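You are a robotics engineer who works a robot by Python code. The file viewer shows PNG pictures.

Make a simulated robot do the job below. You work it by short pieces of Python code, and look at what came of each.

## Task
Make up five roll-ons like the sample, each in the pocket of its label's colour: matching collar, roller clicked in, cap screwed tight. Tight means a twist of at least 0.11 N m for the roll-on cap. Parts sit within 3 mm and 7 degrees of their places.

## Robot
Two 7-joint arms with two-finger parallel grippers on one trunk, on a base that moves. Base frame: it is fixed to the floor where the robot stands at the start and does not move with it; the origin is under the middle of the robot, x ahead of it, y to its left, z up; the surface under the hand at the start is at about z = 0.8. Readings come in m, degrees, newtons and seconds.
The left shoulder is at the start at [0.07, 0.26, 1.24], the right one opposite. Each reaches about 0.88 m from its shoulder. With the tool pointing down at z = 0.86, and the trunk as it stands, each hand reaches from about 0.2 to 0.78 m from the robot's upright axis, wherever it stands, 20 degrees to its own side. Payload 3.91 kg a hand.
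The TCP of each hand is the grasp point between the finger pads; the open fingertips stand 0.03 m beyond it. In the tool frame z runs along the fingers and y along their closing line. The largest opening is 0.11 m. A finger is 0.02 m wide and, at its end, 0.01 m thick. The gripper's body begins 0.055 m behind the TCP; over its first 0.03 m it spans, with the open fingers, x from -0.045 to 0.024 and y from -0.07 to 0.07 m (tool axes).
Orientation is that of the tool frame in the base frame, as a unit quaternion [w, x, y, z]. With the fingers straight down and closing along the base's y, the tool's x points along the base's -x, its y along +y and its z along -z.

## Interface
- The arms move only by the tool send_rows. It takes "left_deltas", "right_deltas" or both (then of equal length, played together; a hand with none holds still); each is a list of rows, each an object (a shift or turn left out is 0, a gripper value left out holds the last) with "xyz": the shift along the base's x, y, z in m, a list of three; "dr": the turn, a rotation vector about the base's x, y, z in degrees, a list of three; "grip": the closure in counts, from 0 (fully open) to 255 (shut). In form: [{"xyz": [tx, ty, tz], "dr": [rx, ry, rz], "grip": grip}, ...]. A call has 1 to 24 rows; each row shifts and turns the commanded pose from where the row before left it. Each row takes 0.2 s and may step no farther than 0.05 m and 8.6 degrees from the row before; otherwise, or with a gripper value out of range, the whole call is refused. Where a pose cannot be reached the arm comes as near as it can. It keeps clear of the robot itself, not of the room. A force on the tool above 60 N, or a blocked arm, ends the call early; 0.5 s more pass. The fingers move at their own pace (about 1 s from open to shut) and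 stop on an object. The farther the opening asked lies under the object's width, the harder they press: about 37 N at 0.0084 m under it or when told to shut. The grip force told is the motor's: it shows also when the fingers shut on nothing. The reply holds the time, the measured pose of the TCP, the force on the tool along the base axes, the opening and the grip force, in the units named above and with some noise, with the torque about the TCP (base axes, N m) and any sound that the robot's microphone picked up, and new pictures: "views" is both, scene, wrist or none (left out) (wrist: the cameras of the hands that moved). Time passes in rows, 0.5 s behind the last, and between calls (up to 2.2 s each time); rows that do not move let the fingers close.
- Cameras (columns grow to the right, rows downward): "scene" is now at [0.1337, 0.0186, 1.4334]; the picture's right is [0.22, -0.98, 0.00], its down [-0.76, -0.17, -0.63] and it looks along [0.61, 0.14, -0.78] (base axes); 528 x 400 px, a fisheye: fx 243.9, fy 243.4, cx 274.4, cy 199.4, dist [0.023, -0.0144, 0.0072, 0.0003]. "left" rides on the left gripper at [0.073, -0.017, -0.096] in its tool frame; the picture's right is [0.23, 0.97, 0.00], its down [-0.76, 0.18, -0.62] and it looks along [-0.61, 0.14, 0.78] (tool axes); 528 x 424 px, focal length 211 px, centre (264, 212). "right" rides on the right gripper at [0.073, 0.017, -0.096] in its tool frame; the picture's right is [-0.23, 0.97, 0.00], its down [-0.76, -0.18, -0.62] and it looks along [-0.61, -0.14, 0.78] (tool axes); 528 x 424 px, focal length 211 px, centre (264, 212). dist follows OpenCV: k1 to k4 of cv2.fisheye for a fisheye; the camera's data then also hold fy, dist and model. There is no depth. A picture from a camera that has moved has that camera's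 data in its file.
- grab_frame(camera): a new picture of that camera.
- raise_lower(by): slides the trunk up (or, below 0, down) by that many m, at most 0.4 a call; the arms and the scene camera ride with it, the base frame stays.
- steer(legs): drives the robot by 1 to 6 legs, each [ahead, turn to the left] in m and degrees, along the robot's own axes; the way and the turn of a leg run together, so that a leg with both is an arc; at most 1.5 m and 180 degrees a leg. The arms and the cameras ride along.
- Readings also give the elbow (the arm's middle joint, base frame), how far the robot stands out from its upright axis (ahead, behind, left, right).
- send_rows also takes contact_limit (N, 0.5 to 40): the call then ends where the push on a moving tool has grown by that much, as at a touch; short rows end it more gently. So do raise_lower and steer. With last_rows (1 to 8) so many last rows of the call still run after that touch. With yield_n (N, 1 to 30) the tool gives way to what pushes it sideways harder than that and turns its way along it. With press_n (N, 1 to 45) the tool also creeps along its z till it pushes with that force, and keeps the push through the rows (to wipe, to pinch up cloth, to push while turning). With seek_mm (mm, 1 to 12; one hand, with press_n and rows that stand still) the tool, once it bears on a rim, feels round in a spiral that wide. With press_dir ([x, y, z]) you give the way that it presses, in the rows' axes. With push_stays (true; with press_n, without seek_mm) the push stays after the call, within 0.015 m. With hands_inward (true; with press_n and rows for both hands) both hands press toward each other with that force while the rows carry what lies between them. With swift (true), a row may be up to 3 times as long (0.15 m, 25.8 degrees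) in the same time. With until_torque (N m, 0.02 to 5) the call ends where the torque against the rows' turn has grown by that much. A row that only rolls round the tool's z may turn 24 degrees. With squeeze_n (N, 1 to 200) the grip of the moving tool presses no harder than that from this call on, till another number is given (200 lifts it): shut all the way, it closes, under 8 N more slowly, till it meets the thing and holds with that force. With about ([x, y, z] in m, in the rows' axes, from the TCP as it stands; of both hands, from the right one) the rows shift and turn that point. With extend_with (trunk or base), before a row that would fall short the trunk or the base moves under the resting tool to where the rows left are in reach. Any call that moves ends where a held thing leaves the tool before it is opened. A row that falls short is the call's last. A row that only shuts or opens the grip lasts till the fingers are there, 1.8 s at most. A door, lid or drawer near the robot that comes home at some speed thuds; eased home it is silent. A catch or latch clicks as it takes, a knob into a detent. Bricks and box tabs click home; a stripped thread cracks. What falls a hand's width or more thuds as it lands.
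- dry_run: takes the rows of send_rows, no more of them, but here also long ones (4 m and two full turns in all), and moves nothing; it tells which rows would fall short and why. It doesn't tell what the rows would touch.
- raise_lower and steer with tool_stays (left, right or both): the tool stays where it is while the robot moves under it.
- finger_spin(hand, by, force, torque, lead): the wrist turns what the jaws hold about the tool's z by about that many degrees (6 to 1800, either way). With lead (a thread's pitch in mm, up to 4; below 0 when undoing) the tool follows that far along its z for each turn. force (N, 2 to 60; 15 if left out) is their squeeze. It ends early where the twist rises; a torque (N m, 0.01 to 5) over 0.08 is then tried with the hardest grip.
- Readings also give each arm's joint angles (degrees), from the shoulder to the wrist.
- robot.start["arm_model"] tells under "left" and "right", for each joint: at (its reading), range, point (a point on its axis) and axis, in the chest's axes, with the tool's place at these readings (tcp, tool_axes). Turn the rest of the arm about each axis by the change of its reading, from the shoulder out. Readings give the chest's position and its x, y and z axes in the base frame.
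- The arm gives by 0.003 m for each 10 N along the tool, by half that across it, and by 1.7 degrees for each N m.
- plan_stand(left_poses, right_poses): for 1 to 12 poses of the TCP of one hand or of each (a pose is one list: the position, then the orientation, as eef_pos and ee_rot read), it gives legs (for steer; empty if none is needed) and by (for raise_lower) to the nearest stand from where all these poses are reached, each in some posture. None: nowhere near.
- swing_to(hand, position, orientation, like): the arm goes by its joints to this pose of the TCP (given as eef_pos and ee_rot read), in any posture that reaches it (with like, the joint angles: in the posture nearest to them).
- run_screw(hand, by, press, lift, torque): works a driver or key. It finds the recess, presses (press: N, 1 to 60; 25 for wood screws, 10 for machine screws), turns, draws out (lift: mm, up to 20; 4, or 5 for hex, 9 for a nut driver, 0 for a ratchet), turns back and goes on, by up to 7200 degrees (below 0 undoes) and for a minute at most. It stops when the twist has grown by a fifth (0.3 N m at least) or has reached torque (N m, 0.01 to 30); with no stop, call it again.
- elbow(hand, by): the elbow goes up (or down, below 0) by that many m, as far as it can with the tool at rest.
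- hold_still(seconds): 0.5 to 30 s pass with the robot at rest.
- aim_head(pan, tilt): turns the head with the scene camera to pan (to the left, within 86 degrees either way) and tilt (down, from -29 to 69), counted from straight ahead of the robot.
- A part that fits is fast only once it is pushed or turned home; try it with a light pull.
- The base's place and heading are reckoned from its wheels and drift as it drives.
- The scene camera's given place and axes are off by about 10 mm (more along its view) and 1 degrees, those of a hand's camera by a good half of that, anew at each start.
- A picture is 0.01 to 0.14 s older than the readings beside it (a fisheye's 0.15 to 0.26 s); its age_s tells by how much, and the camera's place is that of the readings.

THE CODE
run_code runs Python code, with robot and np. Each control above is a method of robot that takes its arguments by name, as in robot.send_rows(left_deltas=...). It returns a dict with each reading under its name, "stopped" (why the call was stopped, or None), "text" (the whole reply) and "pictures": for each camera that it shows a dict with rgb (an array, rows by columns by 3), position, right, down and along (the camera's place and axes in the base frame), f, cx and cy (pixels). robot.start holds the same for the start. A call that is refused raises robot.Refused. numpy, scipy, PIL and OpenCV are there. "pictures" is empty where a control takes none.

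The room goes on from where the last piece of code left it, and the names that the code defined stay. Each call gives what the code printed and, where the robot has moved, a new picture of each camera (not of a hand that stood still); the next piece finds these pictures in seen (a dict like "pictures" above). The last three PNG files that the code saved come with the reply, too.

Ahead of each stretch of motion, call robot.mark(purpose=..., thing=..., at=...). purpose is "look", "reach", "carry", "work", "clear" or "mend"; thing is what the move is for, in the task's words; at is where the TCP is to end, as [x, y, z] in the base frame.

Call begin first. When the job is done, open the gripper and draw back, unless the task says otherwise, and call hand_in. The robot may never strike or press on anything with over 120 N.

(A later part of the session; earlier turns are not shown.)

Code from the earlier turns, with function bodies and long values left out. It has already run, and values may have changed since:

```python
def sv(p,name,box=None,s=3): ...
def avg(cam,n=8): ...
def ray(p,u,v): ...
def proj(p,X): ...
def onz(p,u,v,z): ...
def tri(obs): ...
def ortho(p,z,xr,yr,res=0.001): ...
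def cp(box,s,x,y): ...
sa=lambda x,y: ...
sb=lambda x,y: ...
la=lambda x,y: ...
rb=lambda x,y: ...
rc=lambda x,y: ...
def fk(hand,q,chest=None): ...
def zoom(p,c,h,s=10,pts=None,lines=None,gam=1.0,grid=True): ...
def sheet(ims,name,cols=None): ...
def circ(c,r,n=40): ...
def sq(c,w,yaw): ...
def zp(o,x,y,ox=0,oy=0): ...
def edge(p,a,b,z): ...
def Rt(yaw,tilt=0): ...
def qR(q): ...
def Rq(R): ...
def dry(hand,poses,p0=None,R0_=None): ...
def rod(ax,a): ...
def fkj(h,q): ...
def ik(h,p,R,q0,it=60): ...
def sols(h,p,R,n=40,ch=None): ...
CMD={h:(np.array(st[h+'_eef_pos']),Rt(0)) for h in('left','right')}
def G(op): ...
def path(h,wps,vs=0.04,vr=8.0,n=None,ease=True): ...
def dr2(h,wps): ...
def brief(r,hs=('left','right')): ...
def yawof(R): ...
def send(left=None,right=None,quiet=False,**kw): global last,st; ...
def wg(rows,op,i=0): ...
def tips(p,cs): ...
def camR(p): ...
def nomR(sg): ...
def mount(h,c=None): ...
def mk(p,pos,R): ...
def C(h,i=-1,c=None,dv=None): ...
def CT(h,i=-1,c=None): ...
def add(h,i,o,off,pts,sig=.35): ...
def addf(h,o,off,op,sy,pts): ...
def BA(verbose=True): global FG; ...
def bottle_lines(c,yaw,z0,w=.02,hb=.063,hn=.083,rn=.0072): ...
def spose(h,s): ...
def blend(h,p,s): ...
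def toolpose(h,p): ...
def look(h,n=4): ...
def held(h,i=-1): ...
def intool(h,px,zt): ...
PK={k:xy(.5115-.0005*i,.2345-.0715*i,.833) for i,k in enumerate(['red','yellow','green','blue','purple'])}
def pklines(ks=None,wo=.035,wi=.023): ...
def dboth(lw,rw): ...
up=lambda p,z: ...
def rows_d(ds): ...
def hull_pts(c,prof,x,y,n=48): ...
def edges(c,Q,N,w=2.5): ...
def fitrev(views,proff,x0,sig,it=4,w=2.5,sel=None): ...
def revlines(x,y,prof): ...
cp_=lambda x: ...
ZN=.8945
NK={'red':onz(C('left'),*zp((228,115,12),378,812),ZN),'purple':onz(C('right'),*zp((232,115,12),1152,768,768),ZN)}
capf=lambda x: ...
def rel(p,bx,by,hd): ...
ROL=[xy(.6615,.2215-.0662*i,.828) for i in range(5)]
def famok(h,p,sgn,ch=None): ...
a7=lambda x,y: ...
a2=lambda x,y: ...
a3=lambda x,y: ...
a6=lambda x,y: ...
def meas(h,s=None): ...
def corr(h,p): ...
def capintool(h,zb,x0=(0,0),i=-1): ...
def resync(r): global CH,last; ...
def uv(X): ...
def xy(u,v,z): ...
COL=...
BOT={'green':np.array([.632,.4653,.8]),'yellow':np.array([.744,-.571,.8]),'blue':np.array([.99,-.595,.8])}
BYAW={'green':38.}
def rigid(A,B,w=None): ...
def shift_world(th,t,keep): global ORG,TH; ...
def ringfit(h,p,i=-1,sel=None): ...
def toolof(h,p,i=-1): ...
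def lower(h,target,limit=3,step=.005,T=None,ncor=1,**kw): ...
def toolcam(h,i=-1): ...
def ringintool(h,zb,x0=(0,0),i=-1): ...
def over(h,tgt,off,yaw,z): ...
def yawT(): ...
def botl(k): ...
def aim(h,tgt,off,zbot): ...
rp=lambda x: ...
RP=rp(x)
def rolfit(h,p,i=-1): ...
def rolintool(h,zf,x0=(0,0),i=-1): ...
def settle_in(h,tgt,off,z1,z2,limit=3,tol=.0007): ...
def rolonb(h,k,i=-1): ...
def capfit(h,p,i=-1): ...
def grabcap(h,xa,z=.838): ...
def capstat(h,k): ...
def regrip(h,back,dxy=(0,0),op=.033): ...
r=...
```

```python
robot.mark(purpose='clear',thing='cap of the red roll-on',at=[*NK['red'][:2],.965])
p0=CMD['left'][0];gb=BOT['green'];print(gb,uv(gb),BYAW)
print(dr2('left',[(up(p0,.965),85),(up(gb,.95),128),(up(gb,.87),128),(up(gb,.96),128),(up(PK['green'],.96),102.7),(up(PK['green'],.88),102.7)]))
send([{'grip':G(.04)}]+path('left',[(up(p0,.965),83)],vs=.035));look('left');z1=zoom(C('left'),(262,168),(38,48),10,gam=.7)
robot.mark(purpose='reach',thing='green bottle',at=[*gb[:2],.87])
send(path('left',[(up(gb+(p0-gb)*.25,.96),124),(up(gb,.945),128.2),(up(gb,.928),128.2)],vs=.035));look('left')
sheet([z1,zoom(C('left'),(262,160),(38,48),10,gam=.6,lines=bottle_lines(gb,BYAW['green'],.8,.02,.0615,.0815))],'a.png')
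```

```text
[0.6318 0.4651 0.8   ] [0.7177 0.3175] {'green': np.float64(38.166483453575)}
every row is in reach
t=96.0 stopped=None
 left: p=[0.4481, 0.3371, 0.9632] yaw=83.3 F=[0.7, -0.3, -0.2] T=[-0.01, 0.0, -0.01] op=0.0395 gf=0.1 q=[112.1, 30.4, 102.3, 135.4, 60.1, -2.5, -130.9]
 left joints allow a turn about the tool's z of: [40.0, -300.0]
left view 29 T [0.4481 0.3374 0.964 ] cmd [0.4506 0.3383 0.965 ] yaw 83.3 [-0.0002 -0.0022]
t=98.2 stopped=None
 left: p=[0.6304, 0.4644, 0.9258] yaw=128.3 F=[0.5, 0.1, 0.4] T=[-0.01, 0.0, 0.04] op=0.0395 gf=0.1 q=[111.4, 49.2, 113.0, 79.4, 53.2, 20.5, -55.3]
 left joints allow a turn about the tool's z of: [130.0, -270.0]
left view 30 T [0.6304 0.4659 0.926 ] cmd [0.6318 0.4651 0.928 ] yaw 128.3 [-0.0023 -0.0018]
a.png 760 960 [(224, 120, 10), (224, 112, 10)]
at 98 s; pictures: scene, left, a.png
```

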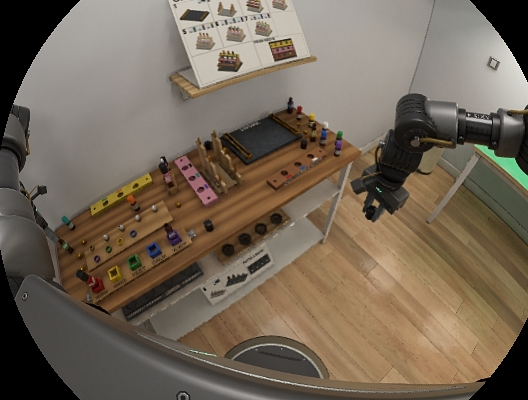

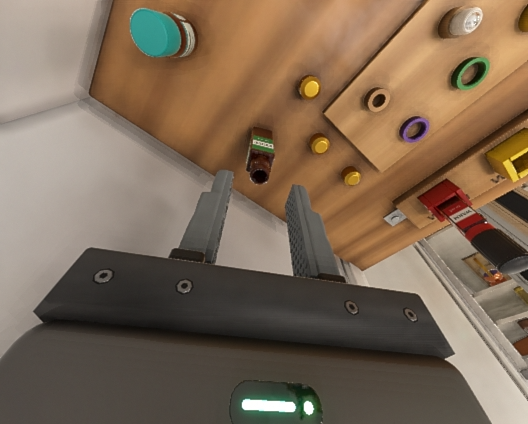

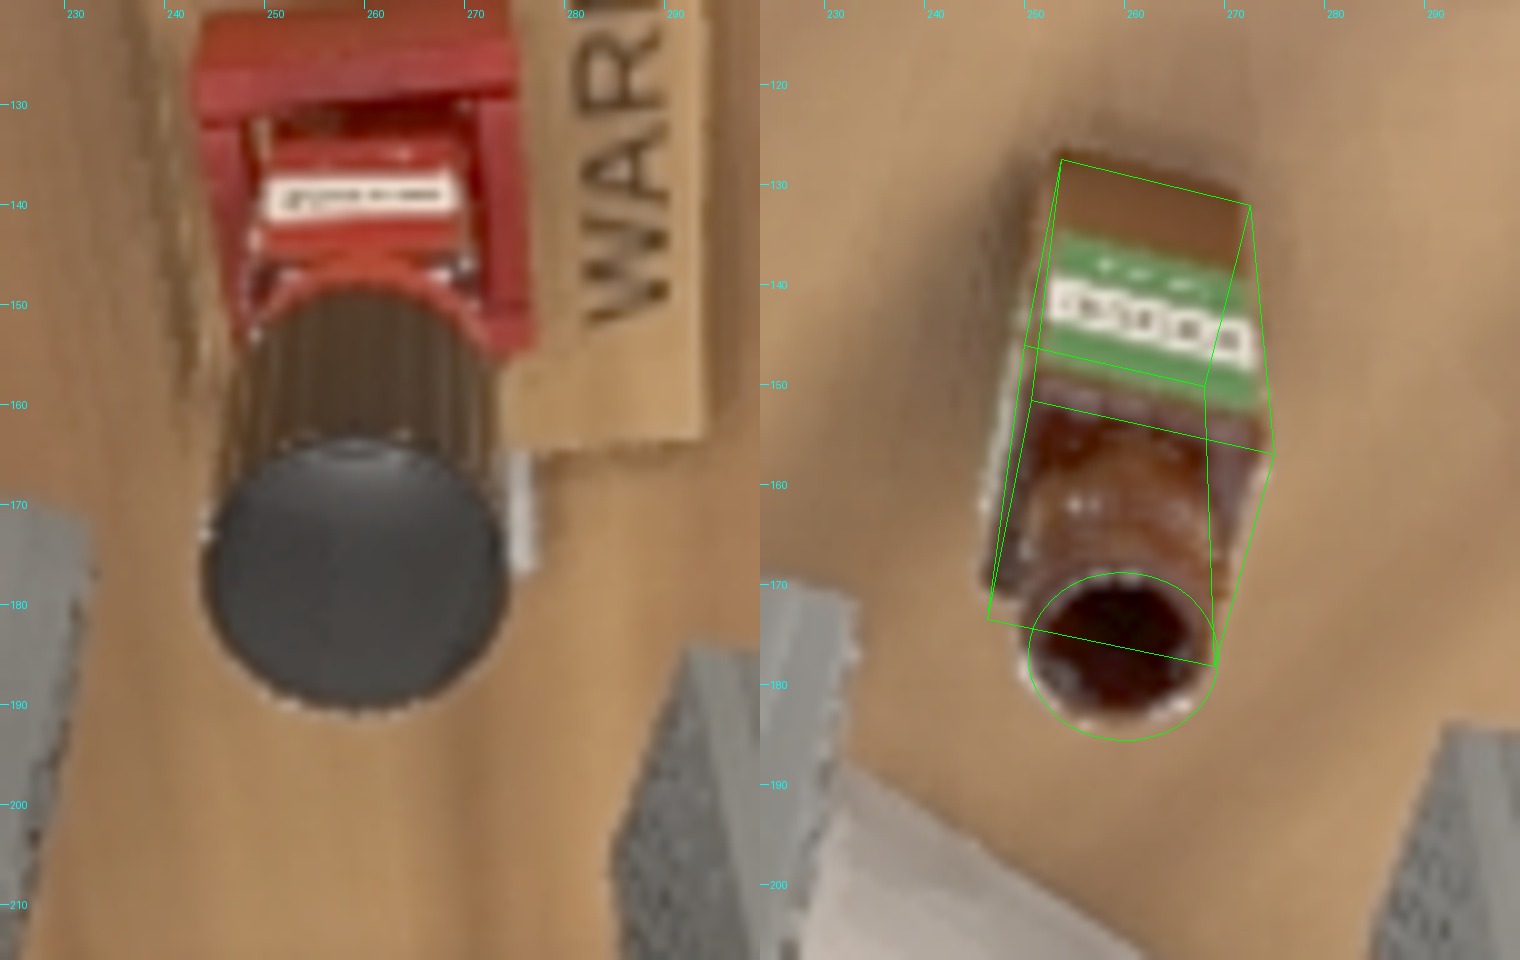

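```python
c=C('left');m=onz(c,*zp((224,112,10),1117,648,760),.881);print(m)
send(path('left',[(corr('left',up(m,.8705)),128.2)],vs=.02)+[{},{'grip':255}],squeeze_n=20);look('left')
def botintool(h,off,i=-1,s=10):
    c=toolcam(h,i);return zoom(c,(262,195),(36,52),s,gam=.6,lines=bottle_lines([off[0],-off[1]],0,-off[2],.02,.0615,.0815))
HB=toolof('left',up(m,.8));print(HB);HB[1]=0
sheet([botintool('left',HB)],'a.png')
```

```text
[0.6326 0.4651 0.881 ]
t=100.8 stopped=None
 left: p=[0.6345, 0.4658, 0.8703] yaw=128.2 F=[-0.7, -0.9, 0.5] T=[0.02, -0.03, -0.03] op=0.0204 gf=17.9 q=[102.8, 52.4, 123.8, 74.9, 48.4, 18.0, -54.7]
 left_mean force: [0.16, -0.2, 0.18]
 right_mean force: [-0.08, -0.13, -0.01]
 left joints allow a turn about the tool's z of: [140.0, -280.0]
left view 31 T [0.6338 0.4664 0.87  ] cmd [0.6339 0.4648 0.8724] yaw 128.2 [0.0004 0.0026]
[0.0004 0.0019 0.07  ]
a.png 720 1040 [(226, 143, 10)]
at 101 s; pictures: scene, left, a.png
```

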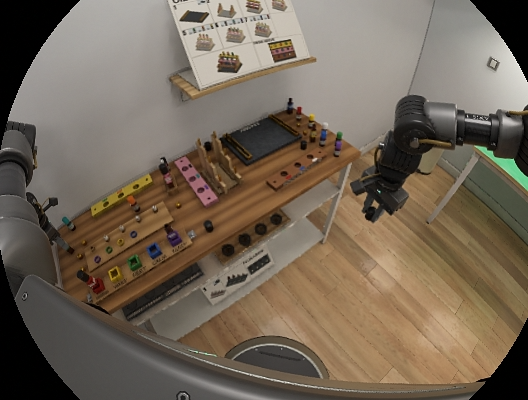

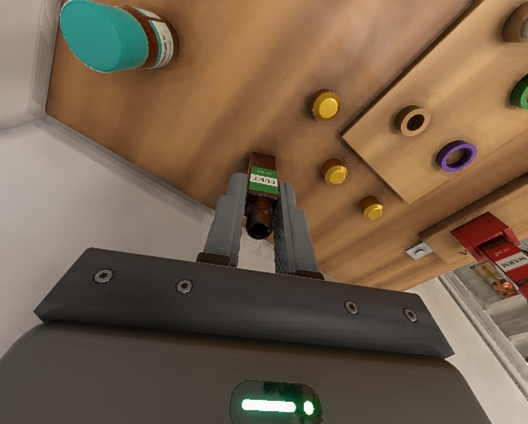

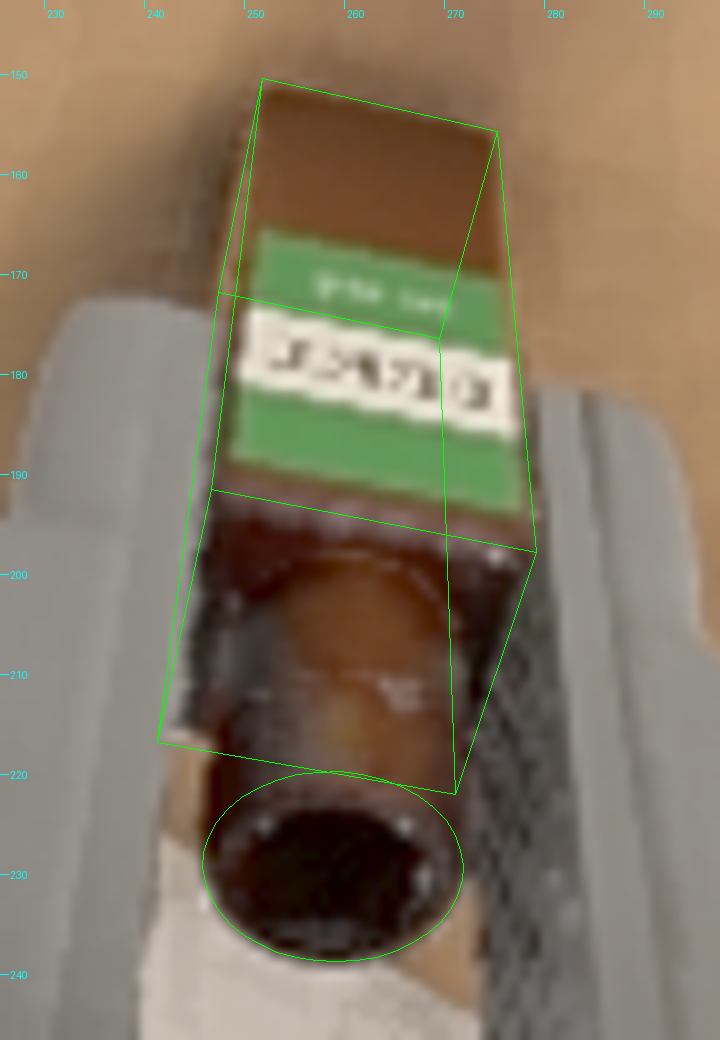

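```python
robot.mark(purpose='carry',thing='green bottle',at=[*PK['green'][:2],.882])
YL=90+yawT()-.1;p=over('left',PK['green'],HB,YL,.914);p0=CMD['left'][0]
send(path('left',[(up(p0,.91),127),(up(p0+(p-p0)*.2,.935),122),(up(p0+(p-p0)*.9,.935),YL),(up(p,.928),YL),(p,YL)],vs=.04));look('left')
def pkl(k): return [sq(PK[k],.0345,yawT()-.1),sq(PK[k],.023,yawT()-.1)]
sheet([zoom(C('left'),(262,160),(40,45),12,gam=.7,lines=pkl('green'))],'a.png');print(toolof('left',PK['green']),HB)
```

```text
t=104.0 stopped=None
 left: p=[0.479, 0.2007, 0.912] yaw=102.7 F=[-0.8, 0.0, -0.6] T=[0.0, 0.02, -0.02] op=0.0204 gf=17.6 q=[105.7, 10.1, 123.1, 134.8, 52.9, -12.4, -84.6]
 left joints allow a turn about the tool's z of: [80.0, -250.0]
left view 32 T [0.4792 0.2005 0.9115] cmd [0.4791 0.1996 0.914 ] yaw 102.7 [0.0048 0.0012]
a.png 960 1080 [(222, 115, 12)]
[0.0012 0.0007 0.0785] [0.0004 0.     0.07  ]
at 104 s; pictures: scene, left, a.png
```

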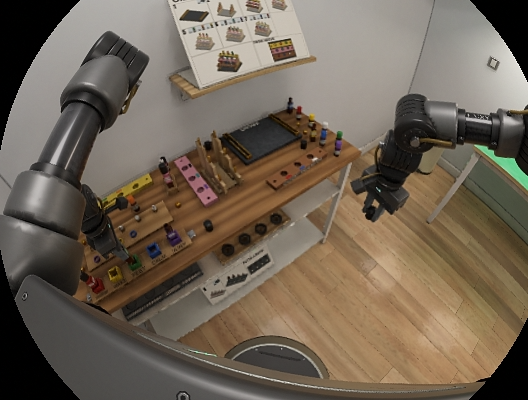

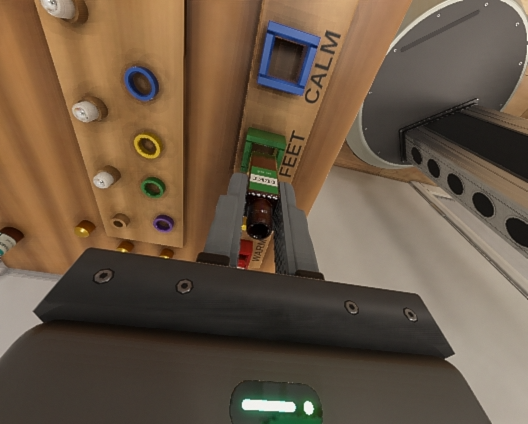

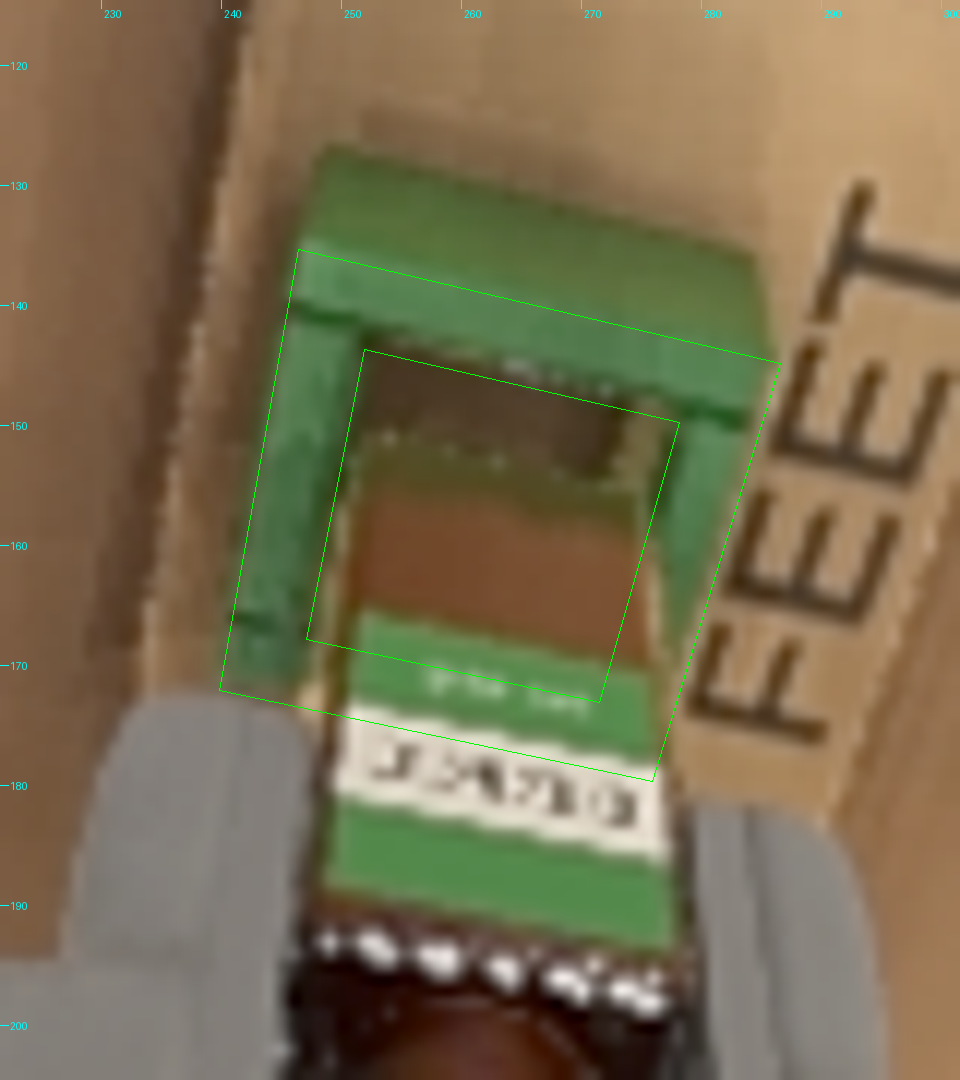

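```python
c=C('left');PK['green']=PK['green']+c['R']@[.0008,-.0003,0]
r=lower('left',aim('left',PK['green'],HB,.8095),limit=4,step=.004);look('left');print('bottom',C('left')['T'][2]-HB[2])
sheet([zoom(C('left'),(262,185),(40,55),9,gam=.7,lines=pkl('green'))],'a.png')
```

```text
t=106.4 stopped=stopped in row 8 (left hand): the force on the tool changed by as much as was asked; the commanded pose now lies on the row's line, as far along as the tool got
 left: p=[0.4806, 0.1985, 0.8814] yaw=102.7 F=[-0.1, 0.4, 0.3] T=[0.01, 0.01, 0.0] op=0.0204 gf=17.2 q=[100.9, 10.5, 126.3, 131.8, 53.1, -15.8, -81.9]
 left joints allow a turn about the tool's z of: [90.0, -250.0]
 stopped in row 8 (left hand): the force on the tool changed by as much as was asked; the commanded pose now lies on the row's line, as far along as the tool got
left view 33 T [0.4801 0.1988 0.8815] cmd [0.4806 0.1985 0.8814] yaw 102.8 [0.0051 0.0011]
bottom 0.8115058659355526
a.png 720 990 [(222, 130, 9)]
at 106 s; pictures: scene, left, a.png
```

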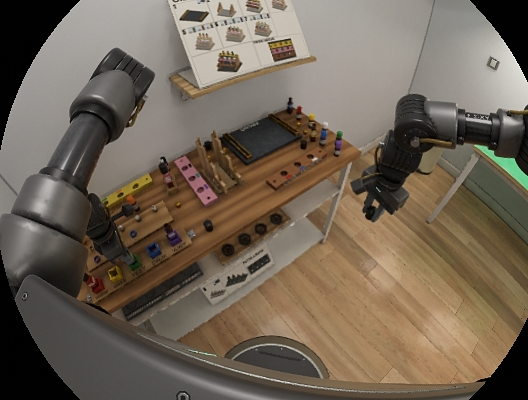

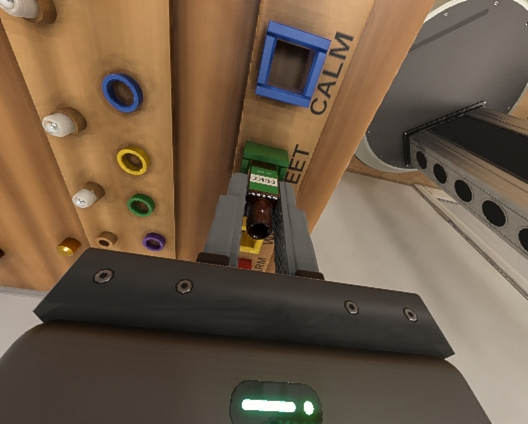

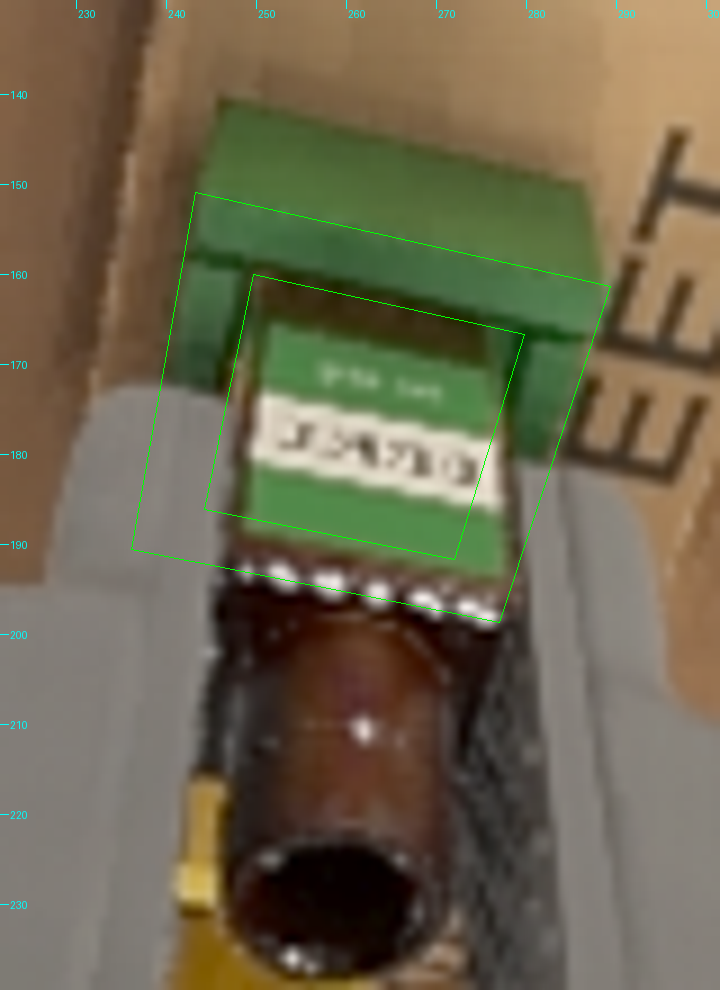

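```python
def darkc(c,p,rad=9):
    """centre of the dark mouth near world point p"""
    u0=proj(c,p);g=c['rgb'].astype(float).mean(2);Y,X=np.mgrid[:g.shape[0],:g.shape[1]]
    for _ in range(4):
        m=np.hypot(X-u0[0],Y-u0[1])<rad;lo=np.percentile(g[m],5);w=np.clip((lo+22-g)/12,0,1)*m;u0=np.array([(w*X).sum(),(w*Y).sum()])/w.sum()
    return u0
def release_bottle(h,k,yaw):
    robot.mark(purpose='clear',thing=k+' bottle',at=[*PK[k][:2],.94])
    send(**{h:[{'grip':G(.034)}]+path(h,[(up(CMD[h][0],.94),yaw)],vs=.035)});look(h);c=C(h)
    u=darkc(c,up(PK[k],.8925));NK[k]=up(onz(c,*u,.8925),ZN);print(k,'neck',NK[k],'pocket',PK[k])
    return zoom(c,(262,165),(34,44),10,gam=.6,lines=botl(k)[:2],pts=[u])
def goto_collar(h,k,yaw,via=None):
    robot.mark(purpose='reach',thing=k+' collar',at=[*COL[k][:2],.839]);p0=CMD[h][0];p=COL[k]
    send(**{h:wg(path(h,(via or [(up(p0+(p-p0)*.55,.935),yaw)])+[(up(p,.885),yaw),(up(p,.863),yaw)],vs=.035),.034,1)});look(h)
    x,e=ringfit(h,p);print(k,'collar',x[:2],e,(x[:2]-p[:2])*1e3,toolof(h,up(x,.807)))
    return x,zoom(C(h),(262,170),(34,44),10,gam=.8,lines=revlines(*x[:2],cp_(x)))
z1=release_bottle('left','green',YL)
x,z2=goto_collar('left','green',YL);sheet([z1,z2],'a.png')
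```

```text
t=107.9 stopped=None
 left: p=[0.4812, 0.1994, 0.9402] yaw=102.7 F=[0.3, 0.1, 0.4] T=[0.02, 0.04, 0.0] op=0.0342 gf=0.1 q=[109.7, 8.7, 119.2, 136.6, 53.6, -7.6, -86.1]
 left joints allow a turn about the tool's z of: [80.0, -250.0]
left view 34 T [0.4802 0.1997 0.9401] cmd [0.4806 0.1985 0.94  ] yaw 102.6 [-0.0045 -0.0018]
green neck [0.4804 0.199  0.8945] pocket [0.4796 0.1985 0.833 ]
t=110.2 stopped=None
 left: p=[0.5666, 0.2887, 0.8641] yaw=102.8 F=[-0.2, 0.4, 0.6] T=[-0.01, 0.01, 0.0] op=0.0342 gf=0.1 q=[99.3, 24.7, 123.1, 108.9, 52.4, -2.7, -78.4]
 left joints allow a turn about the tool's z of: [100.0, -260.0]
left view 35 T [0.5662 0.2885 0.8638] cmd [0.5685 0.2908 0.863 ] yaw 102.8 [-0.0063 -0.0018]
green collar [0.5685 0.2905] 0.18142736434368623 [ 0.0097 -0.3693] [-0.0014 -0.0031  0.0567]
a.png 680 880 [(228, 121, 10), (228, 126, 10)]
at 110 s; pictures: scene, left, a.png
```

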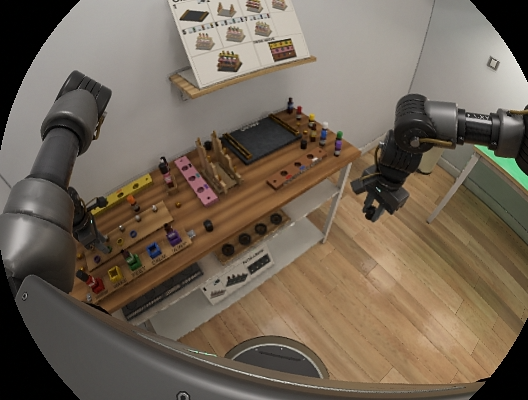

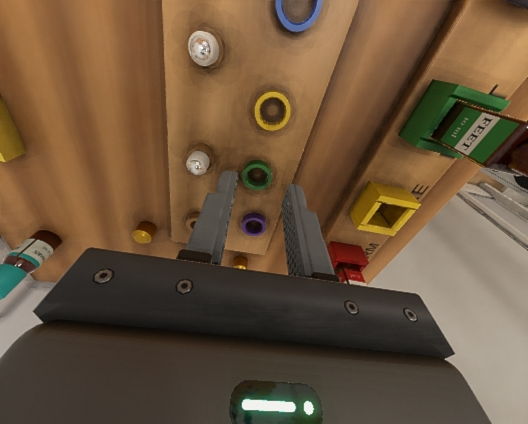

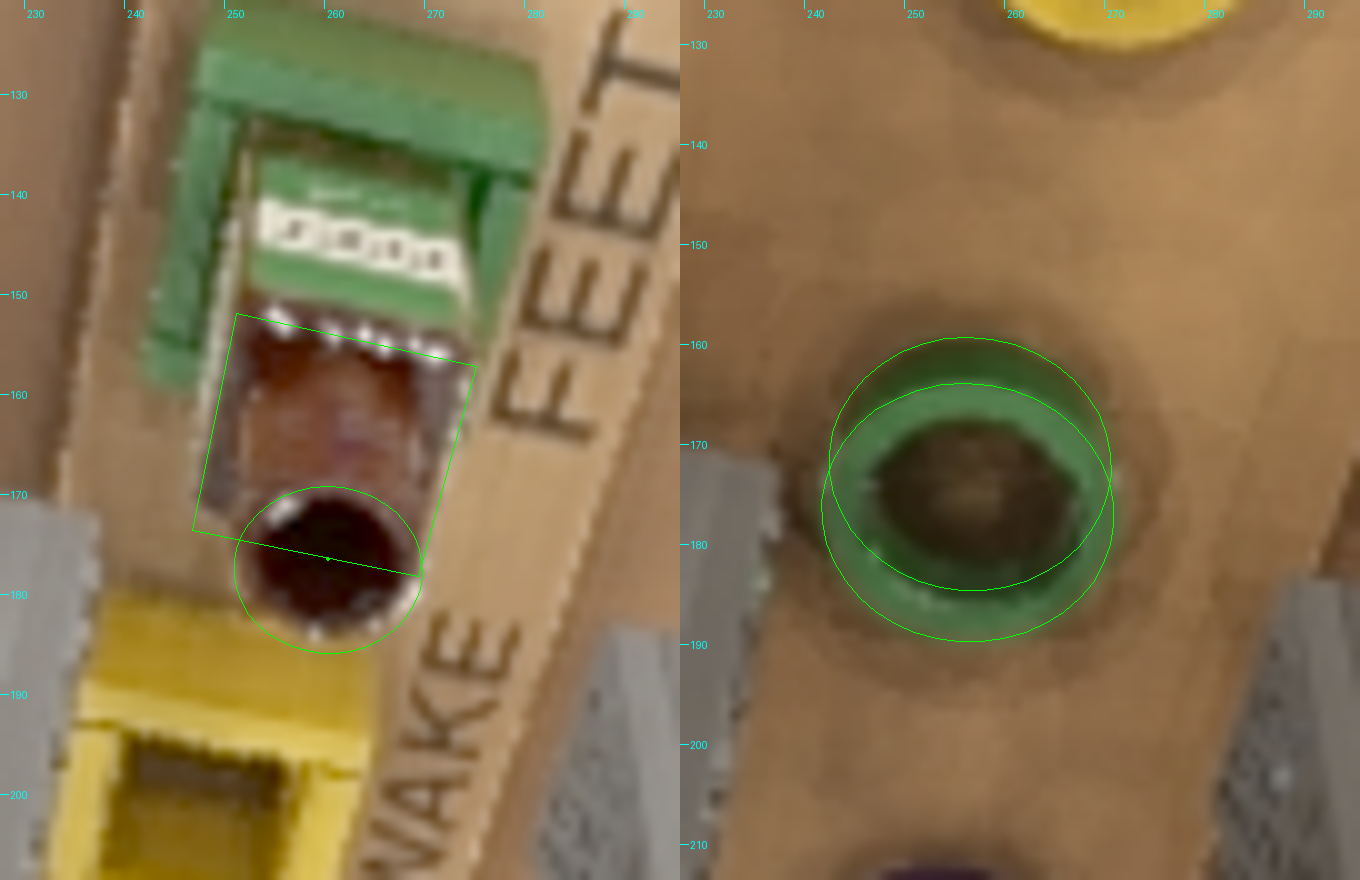

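```python
ZN=.8933
for k in NK: NK[k][2]=ZN
def botl(k): return bottle_lines(NK[k],yawT(),.812,.02,.0615,ZN-.812)[1:3]+[sq(PK[k],.0345,yawT())]
def grab_collar(h,x):
    r=lower(h,up(x,.8395));pre=[]
    if r['stopped']:
        if meas(h)[0][2]>.841: print('EARLY STOP');return None
        pre=[{'xyz':[0,0,.001]}]
    send(**{h:pre+[{'grip':255}]},squeeze_n=8);look(h)
    off=toolof(h,up(x,.807));a,e,z=ringintool(h,C(h)['T'][2]-.807,(off[0],0));print('held',a,e)
    return a if .021<last[h+'_opening']<.024 else None
def carry_collar(h,k,HR,yaw,zt=.955,via=None):
    robot.mark(purpose='carry',thing=k+' collar',at=[*NK[k][:2],.906])
    p=over(h,NK[k],HR,yaw,ZN+.009+HR[2]);p0=CMD[h][0]
    send(**{h:path(h,(via or [(up(p0,.885),yaw),(up(p0+(p-p0)*.4,zt-.01),yaw),(up(p0+(p-p0)*.9,zt),yaw)])+[(up(p,p[2]+.013),yaw),(p,yaw)],vs=.04)});look(h)
    a,e,z=ringintool(h,HR[2],HR);print('held',a,e,'neck',toolof(h,NK[k]));c=C(h)
    sheet([zoom(c,(262,172),(36,46),12,gam=.6),zoom(c,(262,172),(36,46),12,gam=.6,lines=botl(k))],'a.png')
HR=grab_collar('left',x)
if HR is not None: carry_collar('left','green',HR,YL)
```

```text
t=111.6 stopped=None
 left: p=[0.5678, 0.2907, 0.8408] yaw=102.8 F=[-0.1, 0.6, -0.4] T=[-0.01, 0.0, 0.04] op=0.0342 gf=0.1 q=[96.0, 25.7, 125.7, 105.9, 51.7, -4.1, -76.8]
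 left joints allow a turn about the tool's z of: [100.0, -260.0]
t=112.8 stopped=None
 left: p=[0.5678, 0.2909, 0.8403] yaw=102.8 F=[0.3, -0.3, 0.5] T=[0.0, -0.02, 0.03] op=0.0225 gf=5.2 q=[95.9, 25.7, 125.7, 105.8, 51.8, -4.2, -76.7]
 left_mean force: [-0.14, 0.04, 0.14]
 right_mean force: [-0.01, 0.0, -0.21]
 left joints allow a turn about the tool's z of: [100.0, -260.0]
left view 36 T [0.5684 0.2912 0.8403] cmd [0.5708 0.2928 0.8387] yaw 102.7 [-0.0057 -0.0028]
held [ 0.0007 -0.0001  0.0333] 0.16620207342780136
t=114.7 stopped=None
 left: p=[0.482, 0.2006, 0.9375] yaw=102.8 F=[0.0, 0.3, 0.3] T=[0.02, 0.01, 0.01] op=0.0225 gf=5.1 q=[109.0, 8.6, 119.2, 136.4, 54.1, -7.8, -85.8]
 left joints allow a turn about the tool's z of: [80.0, -250.0]
left view 37 T [0.4807 0.2006 0.9376] cmd [0.4802 0.1996 0.9356] yaw 102.7 [-0.0077 -0.0017]
held [ 0.0007 -0.0001  0.0333] 0.18710592517226549 neck [0.0015 0.0003 0.0443]
a.png 864 1104 [(226, 126, 12), (226, 126, 12)]
at 115 s; pictures: scene, left, a.png
```

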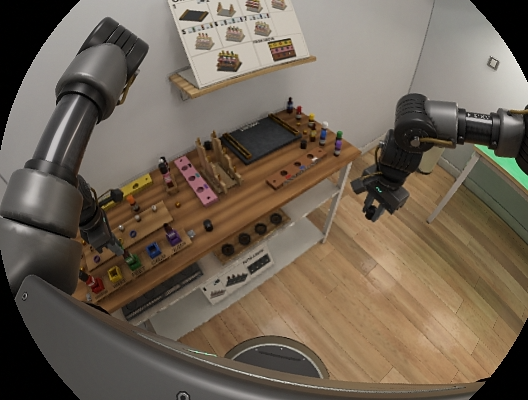

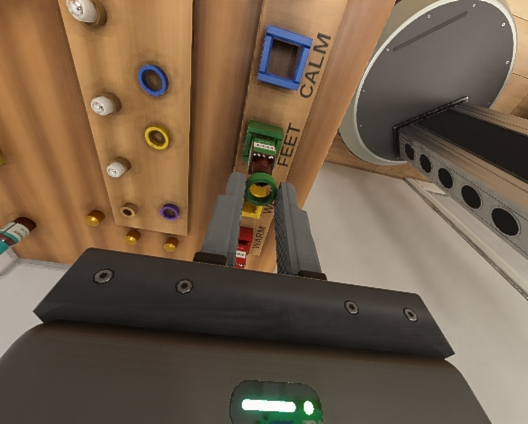

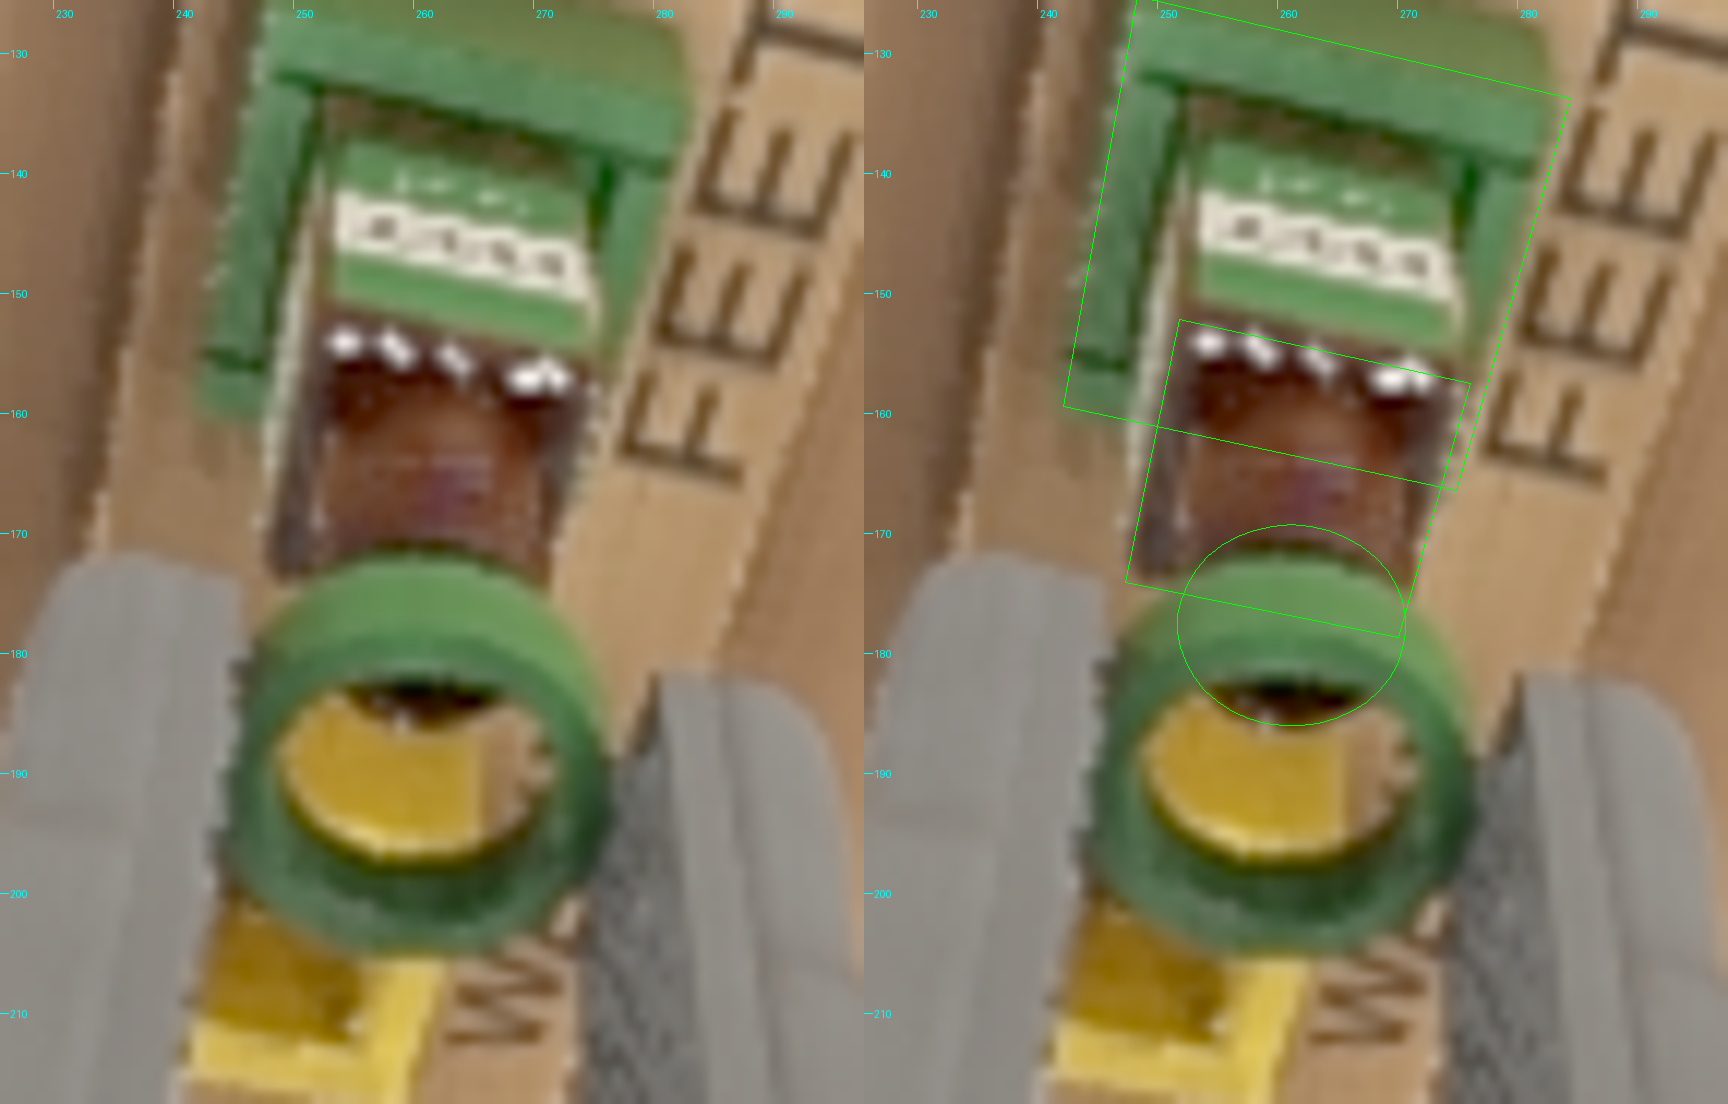

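```python
def seat_collar(h,k,HR):
    r=lower(h,aim(h,NK[k],HR,.8725),limit=3,step=.004);look(h);b=C(h)['T'][2]-HR[2];print('collar bottom',b)
    return b<.8755
def release_collar(h,k,yaw):
    robot.mark(purpose='clear',thing=k+' collar',at=[*NK[k][:2],.94])
    send(**{h:[{'grip':G(.034)}]+path(h,[(up(CMD[h][0],.942),yaw)],vs=.035)});look(h);c=C(h)
    u=darkc(c,up(NK[k],.8925));n=up(onz(c,*u,.8925),ZN);print(k,'neck',n,'was',NK[k]);NK[k]=(n*2+NK[k])/3
    return zoom(c,(262,165),(34,44),10,gam=.6,lines=botl(k)[1:2]+[circ(up(NK[k],.8815),.0114)],pts=[u])
def goto_roller(h,i,k,yaw,via=None):
    robot.mark(purpose='reach',thing='roller for the %s roll-on'%k,at=[*ROL[i][:2],.849]);p0=CMD[h][0];p=ROL[i]
    send(**{h:wg(path(h,(via or [(up(p0+(p-p0)*.6,.935),yaw)])+[(up(p,.89),yaw),(up(p,.872),yaw)],vs=.035),.026,1)});look(h)
    x,e=rolfit(h,p);print('roller',x,e,(x[:2]-p[:2])*1e3,toolof(h,up(x,.8167)))
    return x,zoom(C(h),(262,170),(34,44),10,gam=.8,lines=revlines(*x[:2],RP))
if seat_collar('left','green',HR):
    z1=release_collar('left','green',YL);x,z2=goto_roller('left',1,'green',YL);sheet([z1,z2],'a.png')
```

```text
t=117.1 stopped=stopped in row 8 (left hand): the force on the tool changed by as much as was asked; the commanded pose now lies on the row's line, as far along as the tool got
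 left: p=[0.4783, 0.1989, 0.906] yaw=102.8 F=[0.8, 0.1, 1.4] T=[0.02, 0.0, 0.01] op=0.0225 gf=4.6 q=[104.1, 9.6, 122.7, 134.1, 54.6, -12.1, -84.0]
 left joints allow a turn about the tool's z of: [80.0, -250.0]
 stopped in row 8 (left hand): the force on the tool changed by as much as was asked; the commanded pose now lies on the row's line, as far along as the tool got
left view 38 T [0.4791 0.1991 0.906 ] cmd [0.4783 0.1989 0.906 ] yaw 102.8 [-0.0058 -0.0029]
collar bottom 0.872786497946808
t=118.6 stopped=None
 left: p=[0.4786, 0.199, 0.9425] yaw=102.7 F=[-0.3, -0.6, -0.3] T=[0.0, 0.03, -0.02] op=0.0346 gf=0.0 q=[109.3, 8.1, 118.3, 137.6, 54.7, -8.3, -86.6]
 left joints allow a turn about the tool's z of: [80.0, -260.0]
left view 39 T [0.4783 0.1994 0.9417] cmd [0.4783 0.1989 0.942 ] yaw 102.8 [0.0043 0.0015]
green neck [0.4796 0.1996 0.8933] was [0.4804 0.199  0.8933]
t=120.5 stopped=None
 left: p=[0.6133, 0.2936, 0.8702] yaw=102.7 F=[0.2, -0.4, 0.6] T=[0.02, -0.02, 0.0] op=0.0252 gf=0.0 q=[99.5, 25.9, 122.0, 98.9, 53.2, 3.3, -71.8]
 left joints allow a turn about the tool's z of: [110.0, -260.0]
left view 40 T [0.614  0.2937 0.8703] cmd [0.6125 0.2946 0.872 ] yaw 102.7 [-0.0012 -0.0014]
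roller [0.6129 0.2947] 0.19904294922240645 [0.405  0.1488] [-0.0013  0.0007  0.0536]
a.png 680 880 [(228, 121, 10), (228, 126, 10)]
at 121 s; pictures: scene, left, a.png
```

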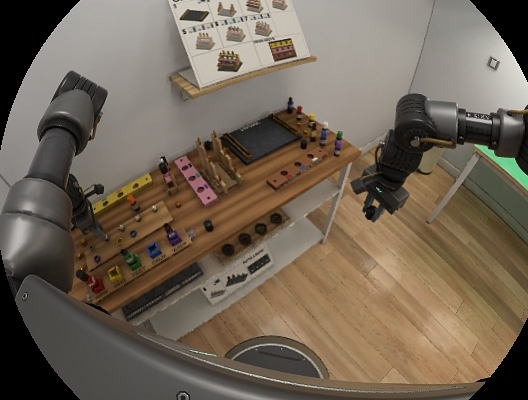

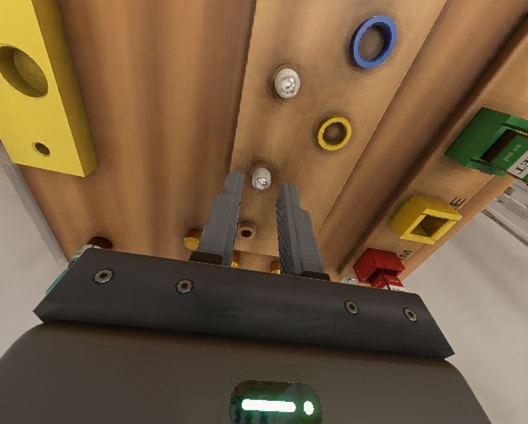

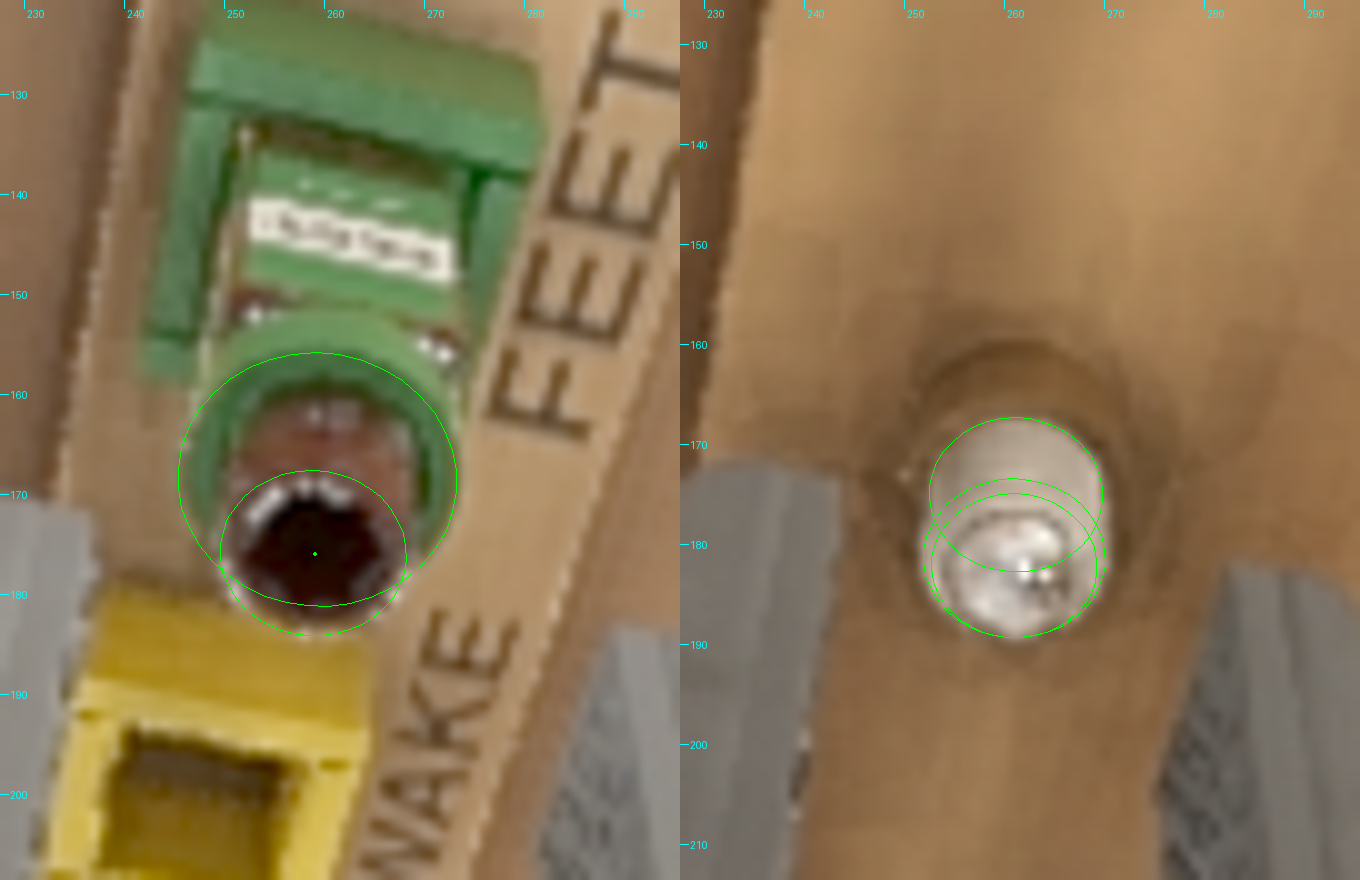

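```python
def grab_roller(h,x):
    r=lower(h,up(x,.849))
    if r['stopped']: print('EARLY STOP');return None
    send(**{h:[{'grip':255}]},squeeze_n=8);look(h)
    off=toolof(h,up(x,.8167));a,e,z=rolintool(h,C(h)['T'][2]-.8167,(off[0],0));print('held',a,e,'expected',off)
    a[0]=(a[0]+off[0])/2;a[1]=0
    return a if .0115<last[h+'_opening']<.0145 else None
def carry_roller(h,k,HO,yaw,zt=.962,via=None):
    robot.mark(purpose='carry',thing='roller for the %s roll-on'%k,at=[*NK[k][:2],.926])
    p=over(h,NK[k],HO,yaw,ZN+.015+HO[2]);CM=CMD[h];p0=CM[0]
    rows=rows_d([[0,0,.006],[0,0,.014]]);CMD[h]=(p0+[0,0,.02],CM[1])
    rows+=path(h,(via or [(up(p0+(p-p0)*.15,.915),yaw),(up(p0+(p-p0)*.6,zt),yaw)])+[(up(p,p[2]+.016),yaw),(p,yaw)],vs=.035);CMD[h]=CM
    send(**{h:rows});look(h);print('neck',toolof(h,NK[k]),'roller',HO);c=C(h);ct=toolcam(h)
    sheet([zoom(c,(262,180),(30,38),14,gam=.6,lines=botl(k)[1:]+[circ(up(NK[k],.8925),.0055)]),zoom(ct,(262,180),(30,38),14,gam=.6,lines=revlines(HO[0],-HO[1],[(r,z-.8167-HO[2]) for r,z in RP]))],'a.png')
HO=grab_roller('left',x)
if HO is not None: carry_roller('left','green',HO,YL)
```

```text
t=122.1 stopped=None
 left: p=[0.6122, 0.2946, 0.8517] yaw=102.7 F=[-0.4, 0.5, -0.3] T=[-0.03, 0.02, 0.04] op=0.0252 gf=0.0 q=[96.8, 26.4, 124.0, 97.5, 52.5, 1.6, -71.1]
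 left joints allow a turn about the tool's z of: [110.0, -260.0]
t=123.4 stopped=None
 left: p=[0.6124, 0.2937, 0.8503] yaw=102.7 F=[0.2, -0.6, 0.7] T=[-0.02, 0.01, 0.02] op=0.0131 gf=8.5 q=[96.8, 26.5, 124.0, 97.3, 52.6, 1.8, -70.9]
 left_mean force: [-0.15, -0.11, 0.18]
 right_mean force: [-0.1, -0.06, -0.09]
 left joints allow a turn about the tool's z of: [110.0, -260.0]
left view 41 T [0.6123 0.2948 0.8504] cmd [0.6114 0.2956 0.8507] yaw 102.7 [-0.0023 -0.0008]
held [ 0.0006 -0.      0.0337] 0.3120415496977899 expected [ 0.0002 -0.0007  0.0337]
t=125.9 stopped=None
 left: p=[0.4783, 0.1987, 0.9406] yaw=102.7 F=[0.5, 0.0, 0.3] T=[0.01, -0.03, -0.02] op=0.0131 gf=8.7 q=[108.8, 7.8, 117.8, 137.3, 55.5, -7.8, -86.5]
 left joints allow a turn about the tool's z of: [80.0, -260.0]
left view 42 T [0.4793 0.1996 0.941 ] cmd [0.4798 0.1998 0.942 ] yaw 102.7 [-0.0014  0.0001]
neck [ 0.0004 -0.0006  0.0477] roller [0.0004 0.     0.0337]
a.png 840 1064 [(232, 142, 14), (232, 142, 14)]
at 126 s; pictures: scene, left, a.png
```

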